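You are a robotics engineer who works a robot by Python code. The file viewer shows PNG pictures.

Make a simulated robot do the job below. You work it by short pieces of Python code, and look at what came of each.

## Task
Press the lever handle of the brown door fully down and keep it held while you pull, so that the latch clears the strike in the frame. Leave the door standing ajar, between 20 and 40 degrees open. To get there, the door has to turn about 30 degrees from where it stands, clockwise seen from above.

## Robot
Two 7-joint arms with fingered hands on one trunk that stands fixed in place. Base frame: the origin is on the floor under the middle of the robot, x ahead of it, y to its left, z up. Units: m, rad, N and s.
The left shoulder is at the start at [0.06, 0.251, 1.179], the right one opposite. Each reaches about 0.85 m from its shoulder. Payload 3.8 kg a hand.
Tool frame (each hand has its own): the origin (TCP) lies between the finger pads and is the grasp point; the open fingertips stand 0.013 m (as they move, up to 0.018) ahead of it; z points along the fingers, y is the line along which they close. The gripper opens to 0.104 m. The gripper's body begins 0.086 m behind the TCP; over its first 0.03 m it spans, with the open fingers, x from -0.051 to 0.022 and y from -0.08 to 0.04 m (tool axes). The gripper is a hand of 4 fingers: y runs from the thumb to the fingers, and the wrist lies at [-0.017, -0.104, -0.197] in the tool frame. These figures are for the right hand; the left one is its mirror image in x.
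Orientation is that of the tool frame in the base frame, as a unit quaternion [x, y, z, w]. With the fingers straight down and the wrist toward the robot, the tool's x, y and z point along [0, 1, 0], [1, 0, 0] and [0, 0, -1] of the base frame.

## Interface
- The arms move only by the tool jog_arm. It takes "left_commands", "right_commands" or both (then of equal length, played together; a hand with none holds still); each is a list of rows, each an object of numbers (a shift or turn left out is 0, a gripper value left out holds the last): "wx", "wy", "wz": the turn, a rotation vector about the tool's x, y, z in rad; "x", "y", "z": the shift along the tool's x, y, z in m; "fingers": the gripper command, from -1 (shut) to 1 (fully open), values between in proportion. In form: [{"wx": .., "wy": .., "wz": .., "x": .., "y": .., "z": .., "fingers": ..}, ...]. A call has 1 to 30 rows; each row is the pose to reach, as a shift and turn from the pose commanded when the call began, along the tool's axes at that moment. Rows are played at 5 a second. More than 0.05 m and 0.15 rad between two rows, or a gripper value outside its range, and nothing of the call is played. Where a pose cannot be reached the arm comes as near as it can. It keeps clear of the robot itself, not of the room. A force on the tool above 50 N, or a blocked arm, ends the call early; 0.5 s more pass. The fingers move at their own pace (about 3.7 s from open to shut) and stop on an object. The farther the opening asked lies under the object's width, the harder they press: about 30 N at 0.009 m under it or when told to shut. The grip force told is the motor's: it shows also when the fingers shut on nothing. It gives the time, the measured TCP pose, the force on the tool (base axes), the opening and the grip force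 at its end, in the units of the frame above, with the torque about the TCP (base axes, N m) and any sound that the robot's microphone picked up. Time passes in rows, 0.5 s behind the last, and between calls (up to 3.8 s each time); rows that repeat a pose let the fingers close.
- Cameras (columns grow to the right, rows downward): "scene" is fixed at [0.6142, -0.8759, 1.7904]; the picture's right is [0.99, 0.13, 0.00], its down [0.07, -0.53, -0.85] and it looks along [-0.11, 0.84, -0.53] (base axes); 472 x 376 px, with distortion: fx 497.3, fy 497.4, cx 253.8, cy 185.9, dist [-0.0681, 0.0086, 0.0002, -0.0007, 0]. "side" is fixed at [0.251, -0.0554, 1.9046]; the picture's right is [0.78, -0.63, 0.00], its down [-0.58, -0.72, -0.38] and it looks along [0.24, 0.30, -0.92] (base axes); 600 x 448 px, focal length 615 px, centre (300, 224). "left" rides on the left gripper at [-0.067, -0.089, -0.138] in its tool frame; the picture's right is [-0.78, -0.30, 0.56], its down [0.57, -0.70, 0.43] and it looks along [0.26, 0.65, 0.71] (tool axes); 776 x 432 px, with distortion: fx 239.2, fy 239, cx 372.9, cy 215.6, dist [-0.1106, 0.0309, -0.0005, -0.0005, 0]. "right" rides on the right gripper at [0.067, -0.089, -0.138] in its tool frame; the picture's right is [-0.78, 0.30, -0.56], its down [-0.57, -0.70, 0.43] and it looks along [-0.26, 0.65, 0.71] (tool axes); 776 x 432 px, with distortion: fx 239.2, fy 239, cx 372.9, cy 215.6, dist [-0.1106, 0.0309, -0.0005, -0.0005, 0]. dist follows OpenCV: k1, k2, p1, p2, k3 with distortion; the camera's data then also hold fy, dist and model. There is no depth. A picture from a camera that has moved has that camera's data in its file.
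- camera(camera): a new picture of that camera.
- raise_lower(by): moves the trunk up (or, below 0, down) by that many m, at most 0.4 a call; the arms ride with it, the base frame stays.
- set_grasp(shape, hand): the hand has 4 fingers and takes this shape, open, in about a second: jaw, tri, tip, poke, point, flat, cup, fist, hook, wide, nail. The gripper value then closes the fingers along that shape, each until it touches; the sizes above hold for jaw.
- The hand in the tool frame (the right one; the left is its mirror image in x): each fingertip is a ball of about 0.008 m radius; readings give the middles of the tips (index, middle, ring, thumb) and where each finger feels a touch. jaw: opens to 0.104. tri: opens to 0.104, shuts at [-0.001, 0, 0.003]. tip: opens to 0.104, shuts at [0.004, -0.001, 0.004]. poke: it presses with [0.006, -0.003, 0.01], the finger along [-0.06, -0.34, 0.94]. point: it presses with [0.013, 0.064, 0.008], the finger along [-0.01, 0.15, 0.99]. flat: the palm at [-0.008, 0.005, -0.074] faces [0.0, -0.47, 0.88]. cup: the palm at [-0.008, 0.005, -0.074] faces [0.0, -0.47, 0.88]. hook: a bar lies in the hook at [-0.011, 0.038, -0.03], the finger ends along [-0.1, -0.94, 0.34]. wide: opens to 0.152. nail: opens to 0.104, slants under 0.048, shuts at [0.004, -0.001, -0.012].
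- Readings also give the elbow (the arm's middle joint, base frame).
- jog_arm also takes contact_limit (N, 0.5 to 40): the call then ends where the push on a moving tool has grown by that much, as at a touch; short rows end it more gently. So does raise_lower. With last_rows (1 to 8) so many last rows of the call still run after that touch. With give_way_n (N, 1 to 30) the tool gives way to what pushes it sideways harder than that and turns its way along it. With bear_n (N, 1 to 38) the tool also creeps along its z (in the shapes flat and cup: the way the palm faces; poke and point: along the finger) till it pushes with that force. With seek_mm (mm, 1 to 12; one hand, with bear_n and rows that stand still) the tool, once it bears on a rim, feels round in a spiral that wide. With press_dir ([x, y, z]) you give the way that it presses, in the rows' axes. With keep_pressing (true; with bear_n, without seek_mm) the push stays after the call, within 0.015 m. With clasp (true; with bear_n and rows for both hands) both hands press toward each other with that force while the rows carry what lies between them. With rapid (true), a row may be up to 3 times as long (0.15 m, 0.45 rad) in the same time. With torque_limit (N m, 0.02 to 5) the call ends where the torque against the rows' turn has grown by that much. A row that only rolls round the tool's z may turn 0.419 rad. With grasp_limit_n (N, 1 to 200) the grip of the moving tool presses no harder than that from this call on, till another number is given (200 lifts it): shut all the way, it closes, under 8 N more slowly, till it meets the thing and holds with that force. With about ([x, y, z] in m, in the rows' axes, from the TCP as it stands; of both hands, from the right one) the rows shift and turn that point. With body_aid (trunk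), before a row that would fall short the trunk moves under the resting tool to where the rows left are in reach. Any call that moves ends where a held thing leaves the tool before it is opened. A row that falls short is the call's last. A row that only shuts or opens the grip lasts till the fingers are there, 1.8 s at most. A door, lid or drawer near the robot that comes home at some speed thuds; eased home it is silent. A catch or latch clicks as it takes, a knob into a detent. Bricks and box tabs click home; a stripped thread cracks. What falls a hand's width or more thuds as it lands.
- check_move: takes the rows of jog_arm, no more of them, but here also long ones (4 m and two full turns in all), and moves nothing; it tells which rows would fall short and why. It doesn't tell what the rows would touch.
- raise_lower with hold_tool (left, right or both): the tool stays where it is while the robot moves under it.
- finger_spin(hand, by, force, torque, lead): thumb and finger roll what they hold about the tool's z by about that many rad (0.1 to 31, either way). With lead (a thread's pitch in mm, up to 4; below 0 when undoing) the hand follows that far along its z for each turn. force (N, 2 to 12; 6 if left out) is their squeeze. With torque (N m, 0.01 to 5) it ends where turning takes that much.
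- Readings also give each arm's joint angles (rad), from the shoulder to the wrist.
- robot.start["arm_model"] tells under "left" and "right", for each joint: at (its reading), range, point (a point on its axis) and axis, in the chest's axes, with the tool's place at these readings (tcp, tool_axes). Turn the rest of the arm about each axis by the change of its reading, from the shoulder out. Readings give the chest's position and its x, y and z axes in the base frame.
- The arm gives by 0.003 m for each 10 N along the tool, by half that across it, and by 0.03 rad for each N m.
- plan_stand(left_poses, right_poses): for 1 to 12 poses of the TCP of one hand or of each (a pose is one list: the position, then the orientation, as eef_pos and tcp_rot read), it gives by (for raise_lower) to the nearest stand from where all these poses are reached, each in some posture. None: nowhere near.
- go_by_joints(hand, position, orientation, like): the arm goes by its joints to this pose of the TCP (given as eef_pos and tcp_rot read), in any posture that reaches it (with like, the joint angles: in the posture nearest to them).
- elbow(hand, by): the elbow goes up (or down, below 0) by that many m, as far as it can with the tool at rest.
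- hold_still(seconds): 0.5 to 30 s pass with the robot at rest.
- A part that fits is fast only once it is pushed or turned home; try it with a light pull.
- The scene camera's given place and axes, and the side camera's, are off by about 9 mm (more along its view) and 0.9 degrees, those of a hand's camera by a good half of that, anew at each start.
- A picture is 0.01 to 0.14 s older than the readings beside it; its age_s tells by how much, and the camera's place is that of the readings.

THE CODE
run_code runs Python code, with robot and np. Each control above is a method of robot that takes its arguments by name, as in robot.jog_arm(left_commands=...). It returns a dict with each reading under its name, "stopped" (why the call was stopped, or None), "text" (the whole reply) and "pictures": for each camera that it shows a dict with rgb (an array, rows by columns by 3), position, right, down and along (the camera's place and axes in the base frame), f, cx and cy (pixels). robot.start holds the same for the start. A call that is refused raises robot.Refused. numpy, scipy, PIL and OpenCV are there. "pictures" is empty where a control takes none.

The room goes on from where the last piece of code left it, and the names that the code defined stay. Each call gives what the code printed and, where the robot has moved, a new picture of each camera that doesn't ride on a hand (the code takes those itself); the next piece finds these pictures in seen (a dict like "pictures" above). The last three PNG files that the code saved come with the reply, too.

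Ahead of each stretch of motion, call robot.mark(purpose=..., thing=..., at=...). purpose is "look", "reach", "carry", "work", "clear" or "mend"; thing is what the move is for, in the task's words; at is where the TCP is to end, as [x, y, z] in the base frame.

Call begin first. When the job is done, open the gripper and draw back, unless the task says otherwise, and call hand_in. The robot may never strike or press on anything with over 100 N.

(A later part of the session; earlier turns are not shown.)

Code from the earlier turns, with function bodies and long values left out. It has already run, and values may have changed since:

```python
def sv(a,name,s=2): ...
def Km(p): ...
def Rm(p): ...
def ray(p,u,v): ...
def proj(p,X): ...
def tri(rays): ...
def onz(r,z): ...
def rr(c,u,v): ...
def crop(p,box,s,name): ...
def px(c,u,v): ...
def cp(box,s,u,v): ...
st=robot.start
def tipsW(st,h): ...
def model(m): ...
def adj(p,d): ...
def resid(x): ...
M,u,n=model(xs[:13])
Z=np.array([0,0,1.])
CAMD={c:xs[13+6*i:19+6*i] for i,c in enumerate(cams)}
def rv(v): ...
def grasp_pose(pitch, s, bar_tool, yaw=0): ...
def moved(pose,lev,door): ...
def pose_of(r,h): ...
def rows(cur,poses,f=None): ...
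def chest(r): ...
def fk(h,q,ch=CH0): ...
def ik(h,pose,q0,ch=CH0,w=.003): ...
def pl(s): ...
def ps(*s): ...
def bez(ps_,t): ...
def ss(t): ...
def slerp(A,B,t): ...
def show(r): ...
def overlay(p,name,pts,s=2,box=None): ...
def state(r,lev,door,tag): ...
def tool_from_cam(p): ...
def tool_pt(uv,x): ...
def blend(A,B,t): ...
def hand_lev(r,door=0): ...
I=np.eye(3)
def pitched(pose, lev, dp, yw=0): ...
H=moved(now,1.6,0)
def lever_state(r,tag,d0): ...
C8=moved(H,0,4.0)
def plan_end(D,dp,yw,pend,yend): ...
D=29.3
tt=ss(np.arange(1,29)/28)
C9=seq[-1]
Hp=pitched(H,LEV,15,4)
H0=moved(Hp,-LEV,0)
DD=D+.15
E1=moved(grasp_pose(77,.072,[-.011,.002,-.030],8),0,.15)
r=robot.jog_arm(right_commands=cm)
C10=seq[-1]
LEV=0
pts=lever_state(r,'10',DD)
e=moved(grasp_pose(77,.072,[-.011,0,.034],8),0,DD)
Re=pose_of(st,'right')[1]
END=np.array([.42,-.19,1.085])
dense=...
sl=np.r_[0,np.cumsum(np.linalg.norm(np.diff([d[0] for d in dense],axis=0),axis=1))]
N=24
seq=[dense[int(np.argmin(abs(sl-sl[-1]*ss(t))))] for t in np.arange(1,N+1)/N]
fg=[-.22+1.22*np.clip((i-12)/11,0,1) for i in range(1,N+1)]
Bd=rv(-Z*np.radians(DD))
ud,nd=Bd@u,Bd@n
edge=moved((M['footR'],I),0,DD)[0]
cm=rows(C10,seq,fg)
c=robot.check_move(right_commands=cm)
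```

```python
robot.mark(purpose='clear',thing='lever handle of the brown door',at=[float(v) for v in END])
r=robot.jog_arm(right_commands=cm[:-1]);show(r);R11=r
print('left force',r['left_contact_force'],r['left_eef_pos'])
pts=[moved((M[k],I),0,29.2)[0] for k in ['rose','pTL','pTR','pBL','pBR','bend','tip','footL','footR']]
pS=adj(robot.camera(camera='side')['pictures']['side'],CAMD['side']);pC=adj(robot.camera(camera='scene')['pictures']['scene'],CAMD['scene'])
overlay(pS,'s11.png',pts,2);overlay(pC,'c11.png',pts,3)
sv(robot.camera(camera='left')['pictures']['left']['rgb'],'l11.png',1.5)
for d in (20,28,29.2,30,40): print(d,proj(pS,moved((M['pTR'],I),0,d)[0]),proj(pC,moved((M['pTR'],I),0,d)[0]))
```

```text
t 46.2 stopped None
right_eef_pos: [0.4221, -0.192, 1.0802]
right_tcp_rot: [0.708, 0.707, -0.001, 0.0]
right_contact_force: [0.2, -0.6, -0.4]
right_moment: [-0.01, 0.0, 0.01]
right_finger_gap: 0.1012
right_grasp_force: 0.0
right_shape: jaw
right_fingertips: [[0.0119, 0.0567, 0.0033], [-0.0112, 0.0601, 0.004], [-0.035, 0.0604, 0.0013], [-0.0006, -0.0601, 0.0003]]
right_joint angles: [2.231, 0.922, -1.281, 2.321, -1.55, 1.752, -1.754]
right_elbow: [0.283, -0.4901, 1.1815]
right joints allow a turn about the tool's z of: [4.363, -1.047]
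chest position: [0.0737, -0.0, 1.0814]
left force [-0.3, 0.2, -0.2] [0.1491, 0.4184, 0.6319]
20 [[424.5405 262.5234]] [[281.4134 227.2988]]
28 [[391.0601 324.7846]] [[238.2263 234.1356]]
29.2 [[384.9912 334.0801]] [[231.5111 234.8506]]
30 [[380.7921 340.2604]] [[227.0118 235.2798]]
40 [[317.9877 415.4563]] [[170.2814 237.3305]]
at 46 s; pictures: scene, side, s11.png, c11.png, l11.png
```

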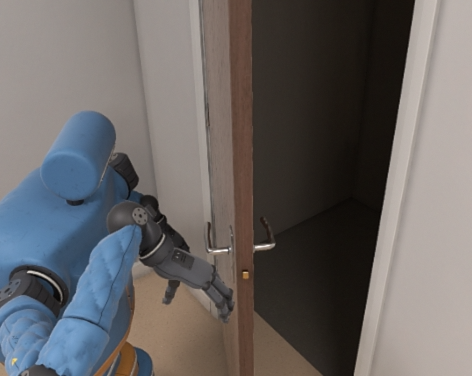

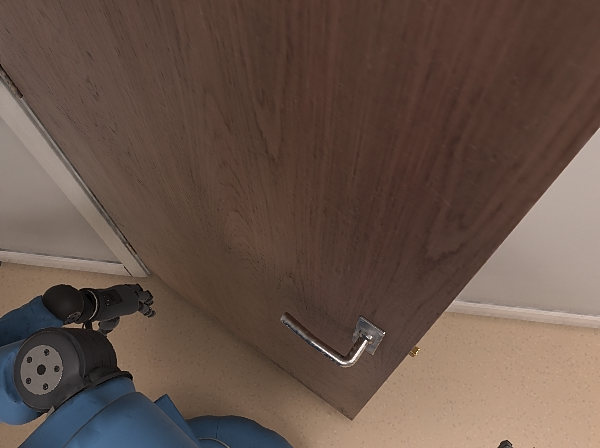

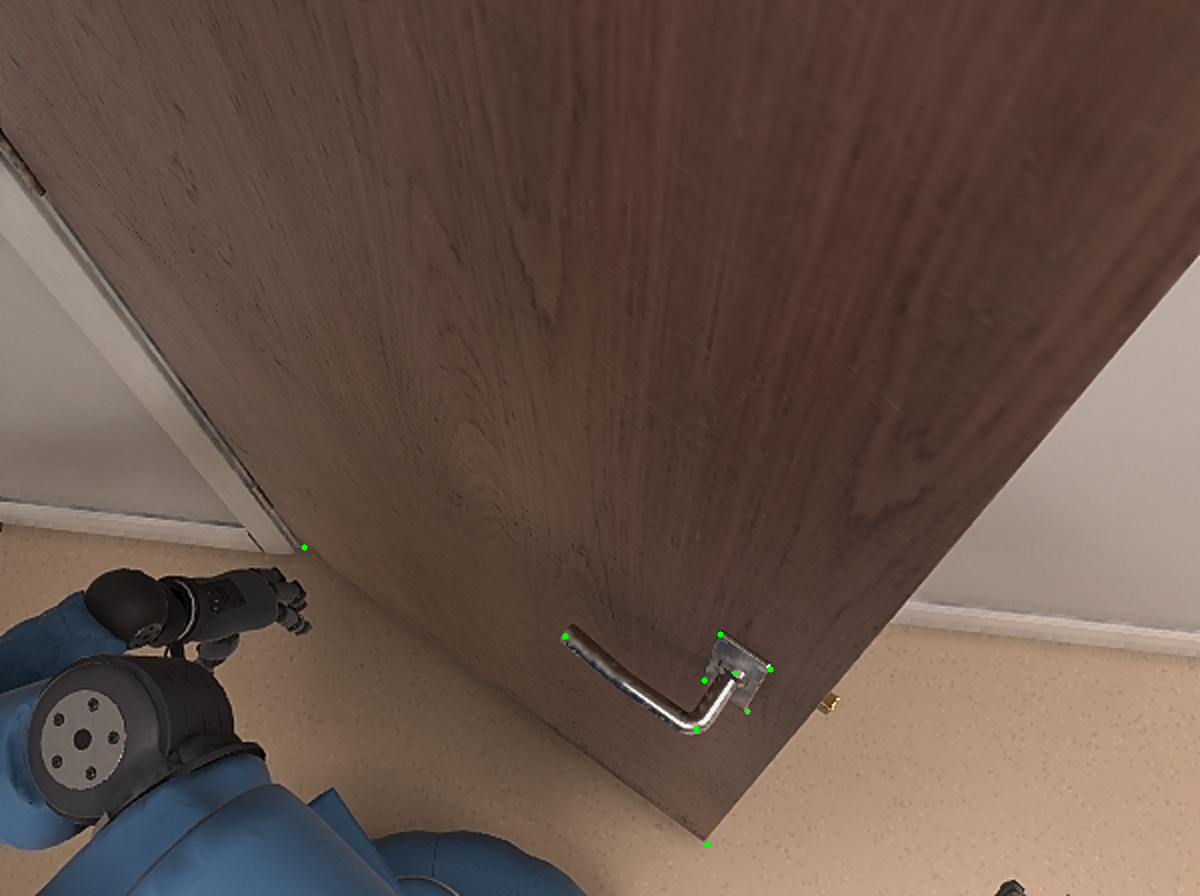

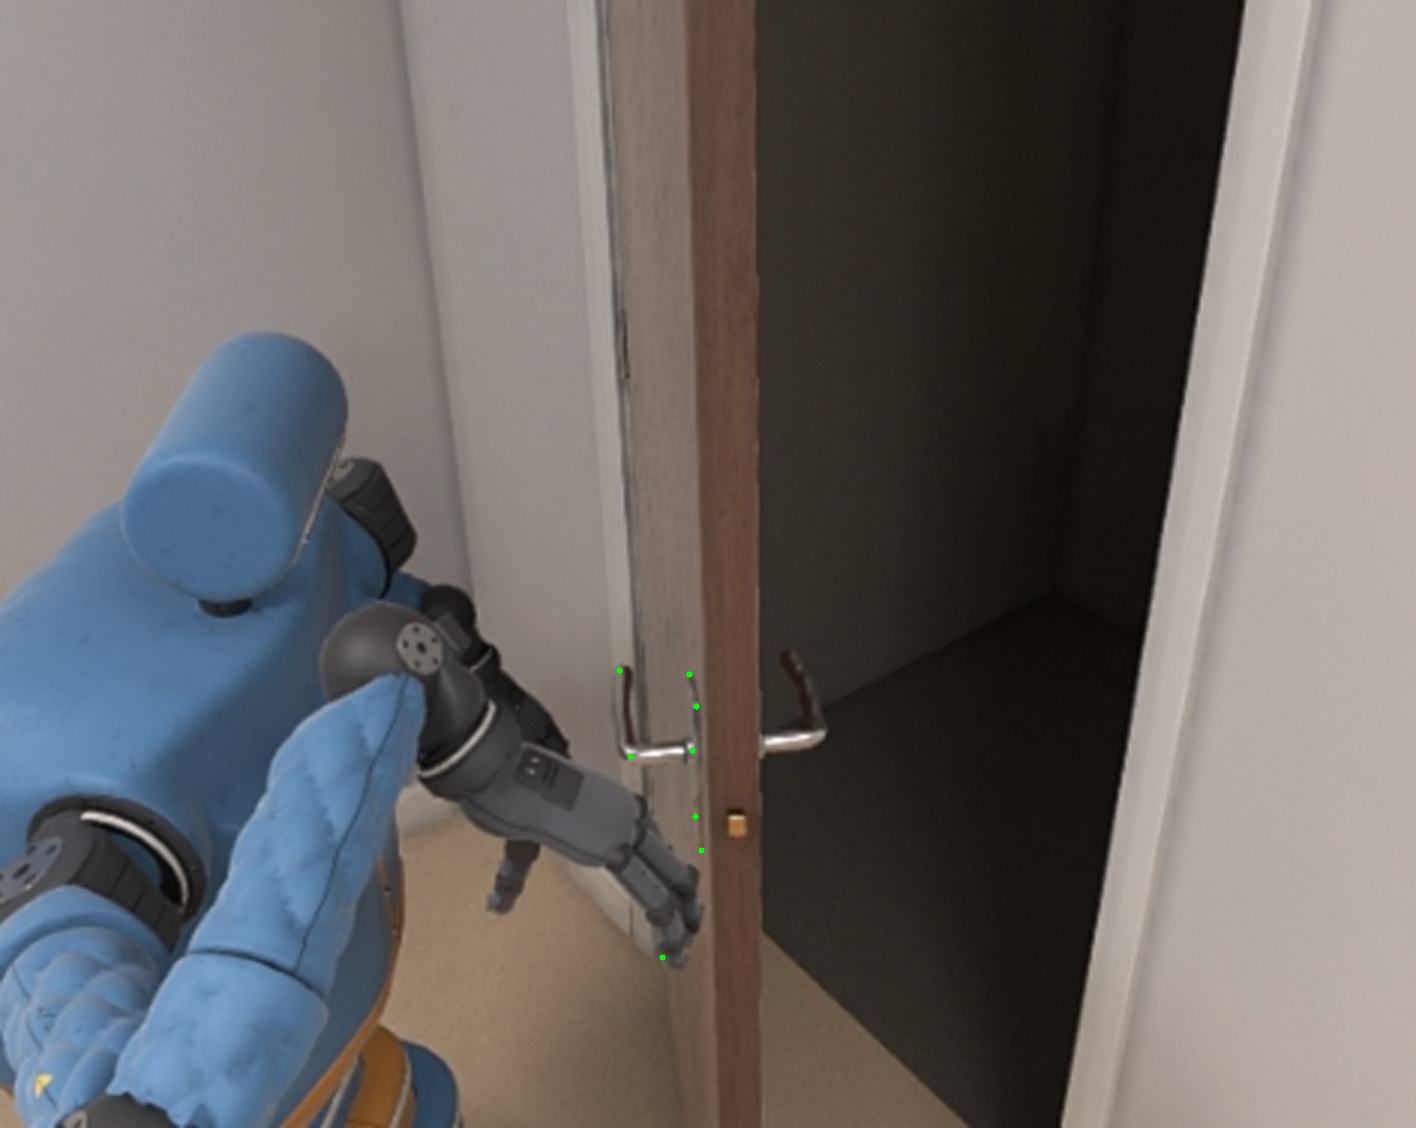

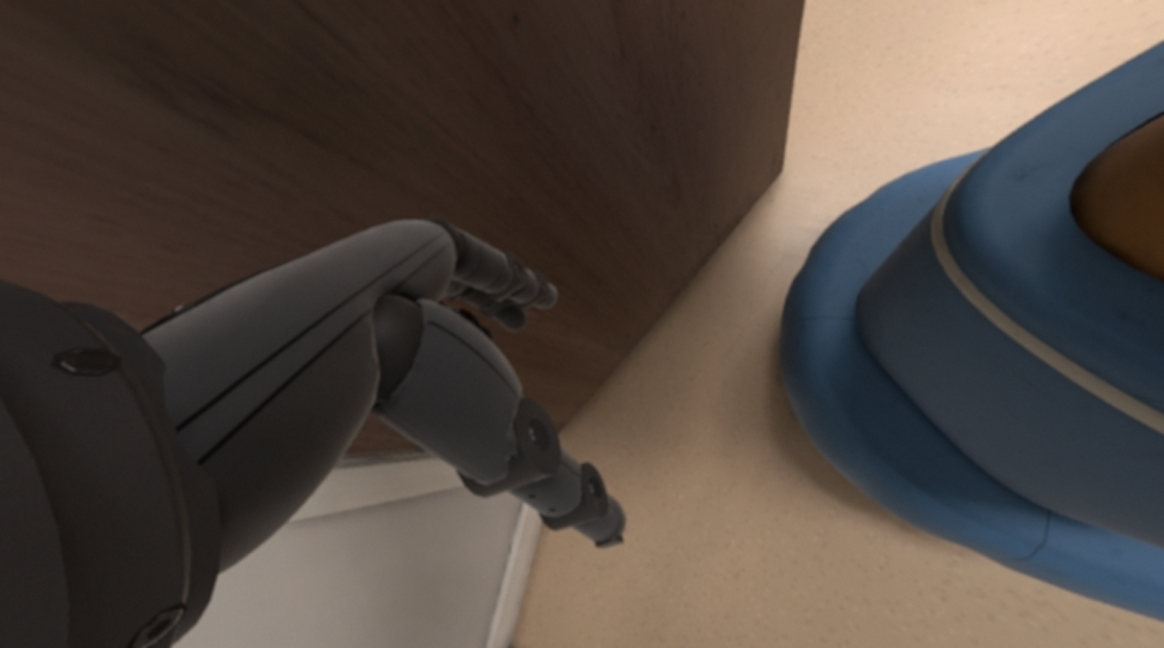

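Request:
hand_in()

```text
Handed in.
```

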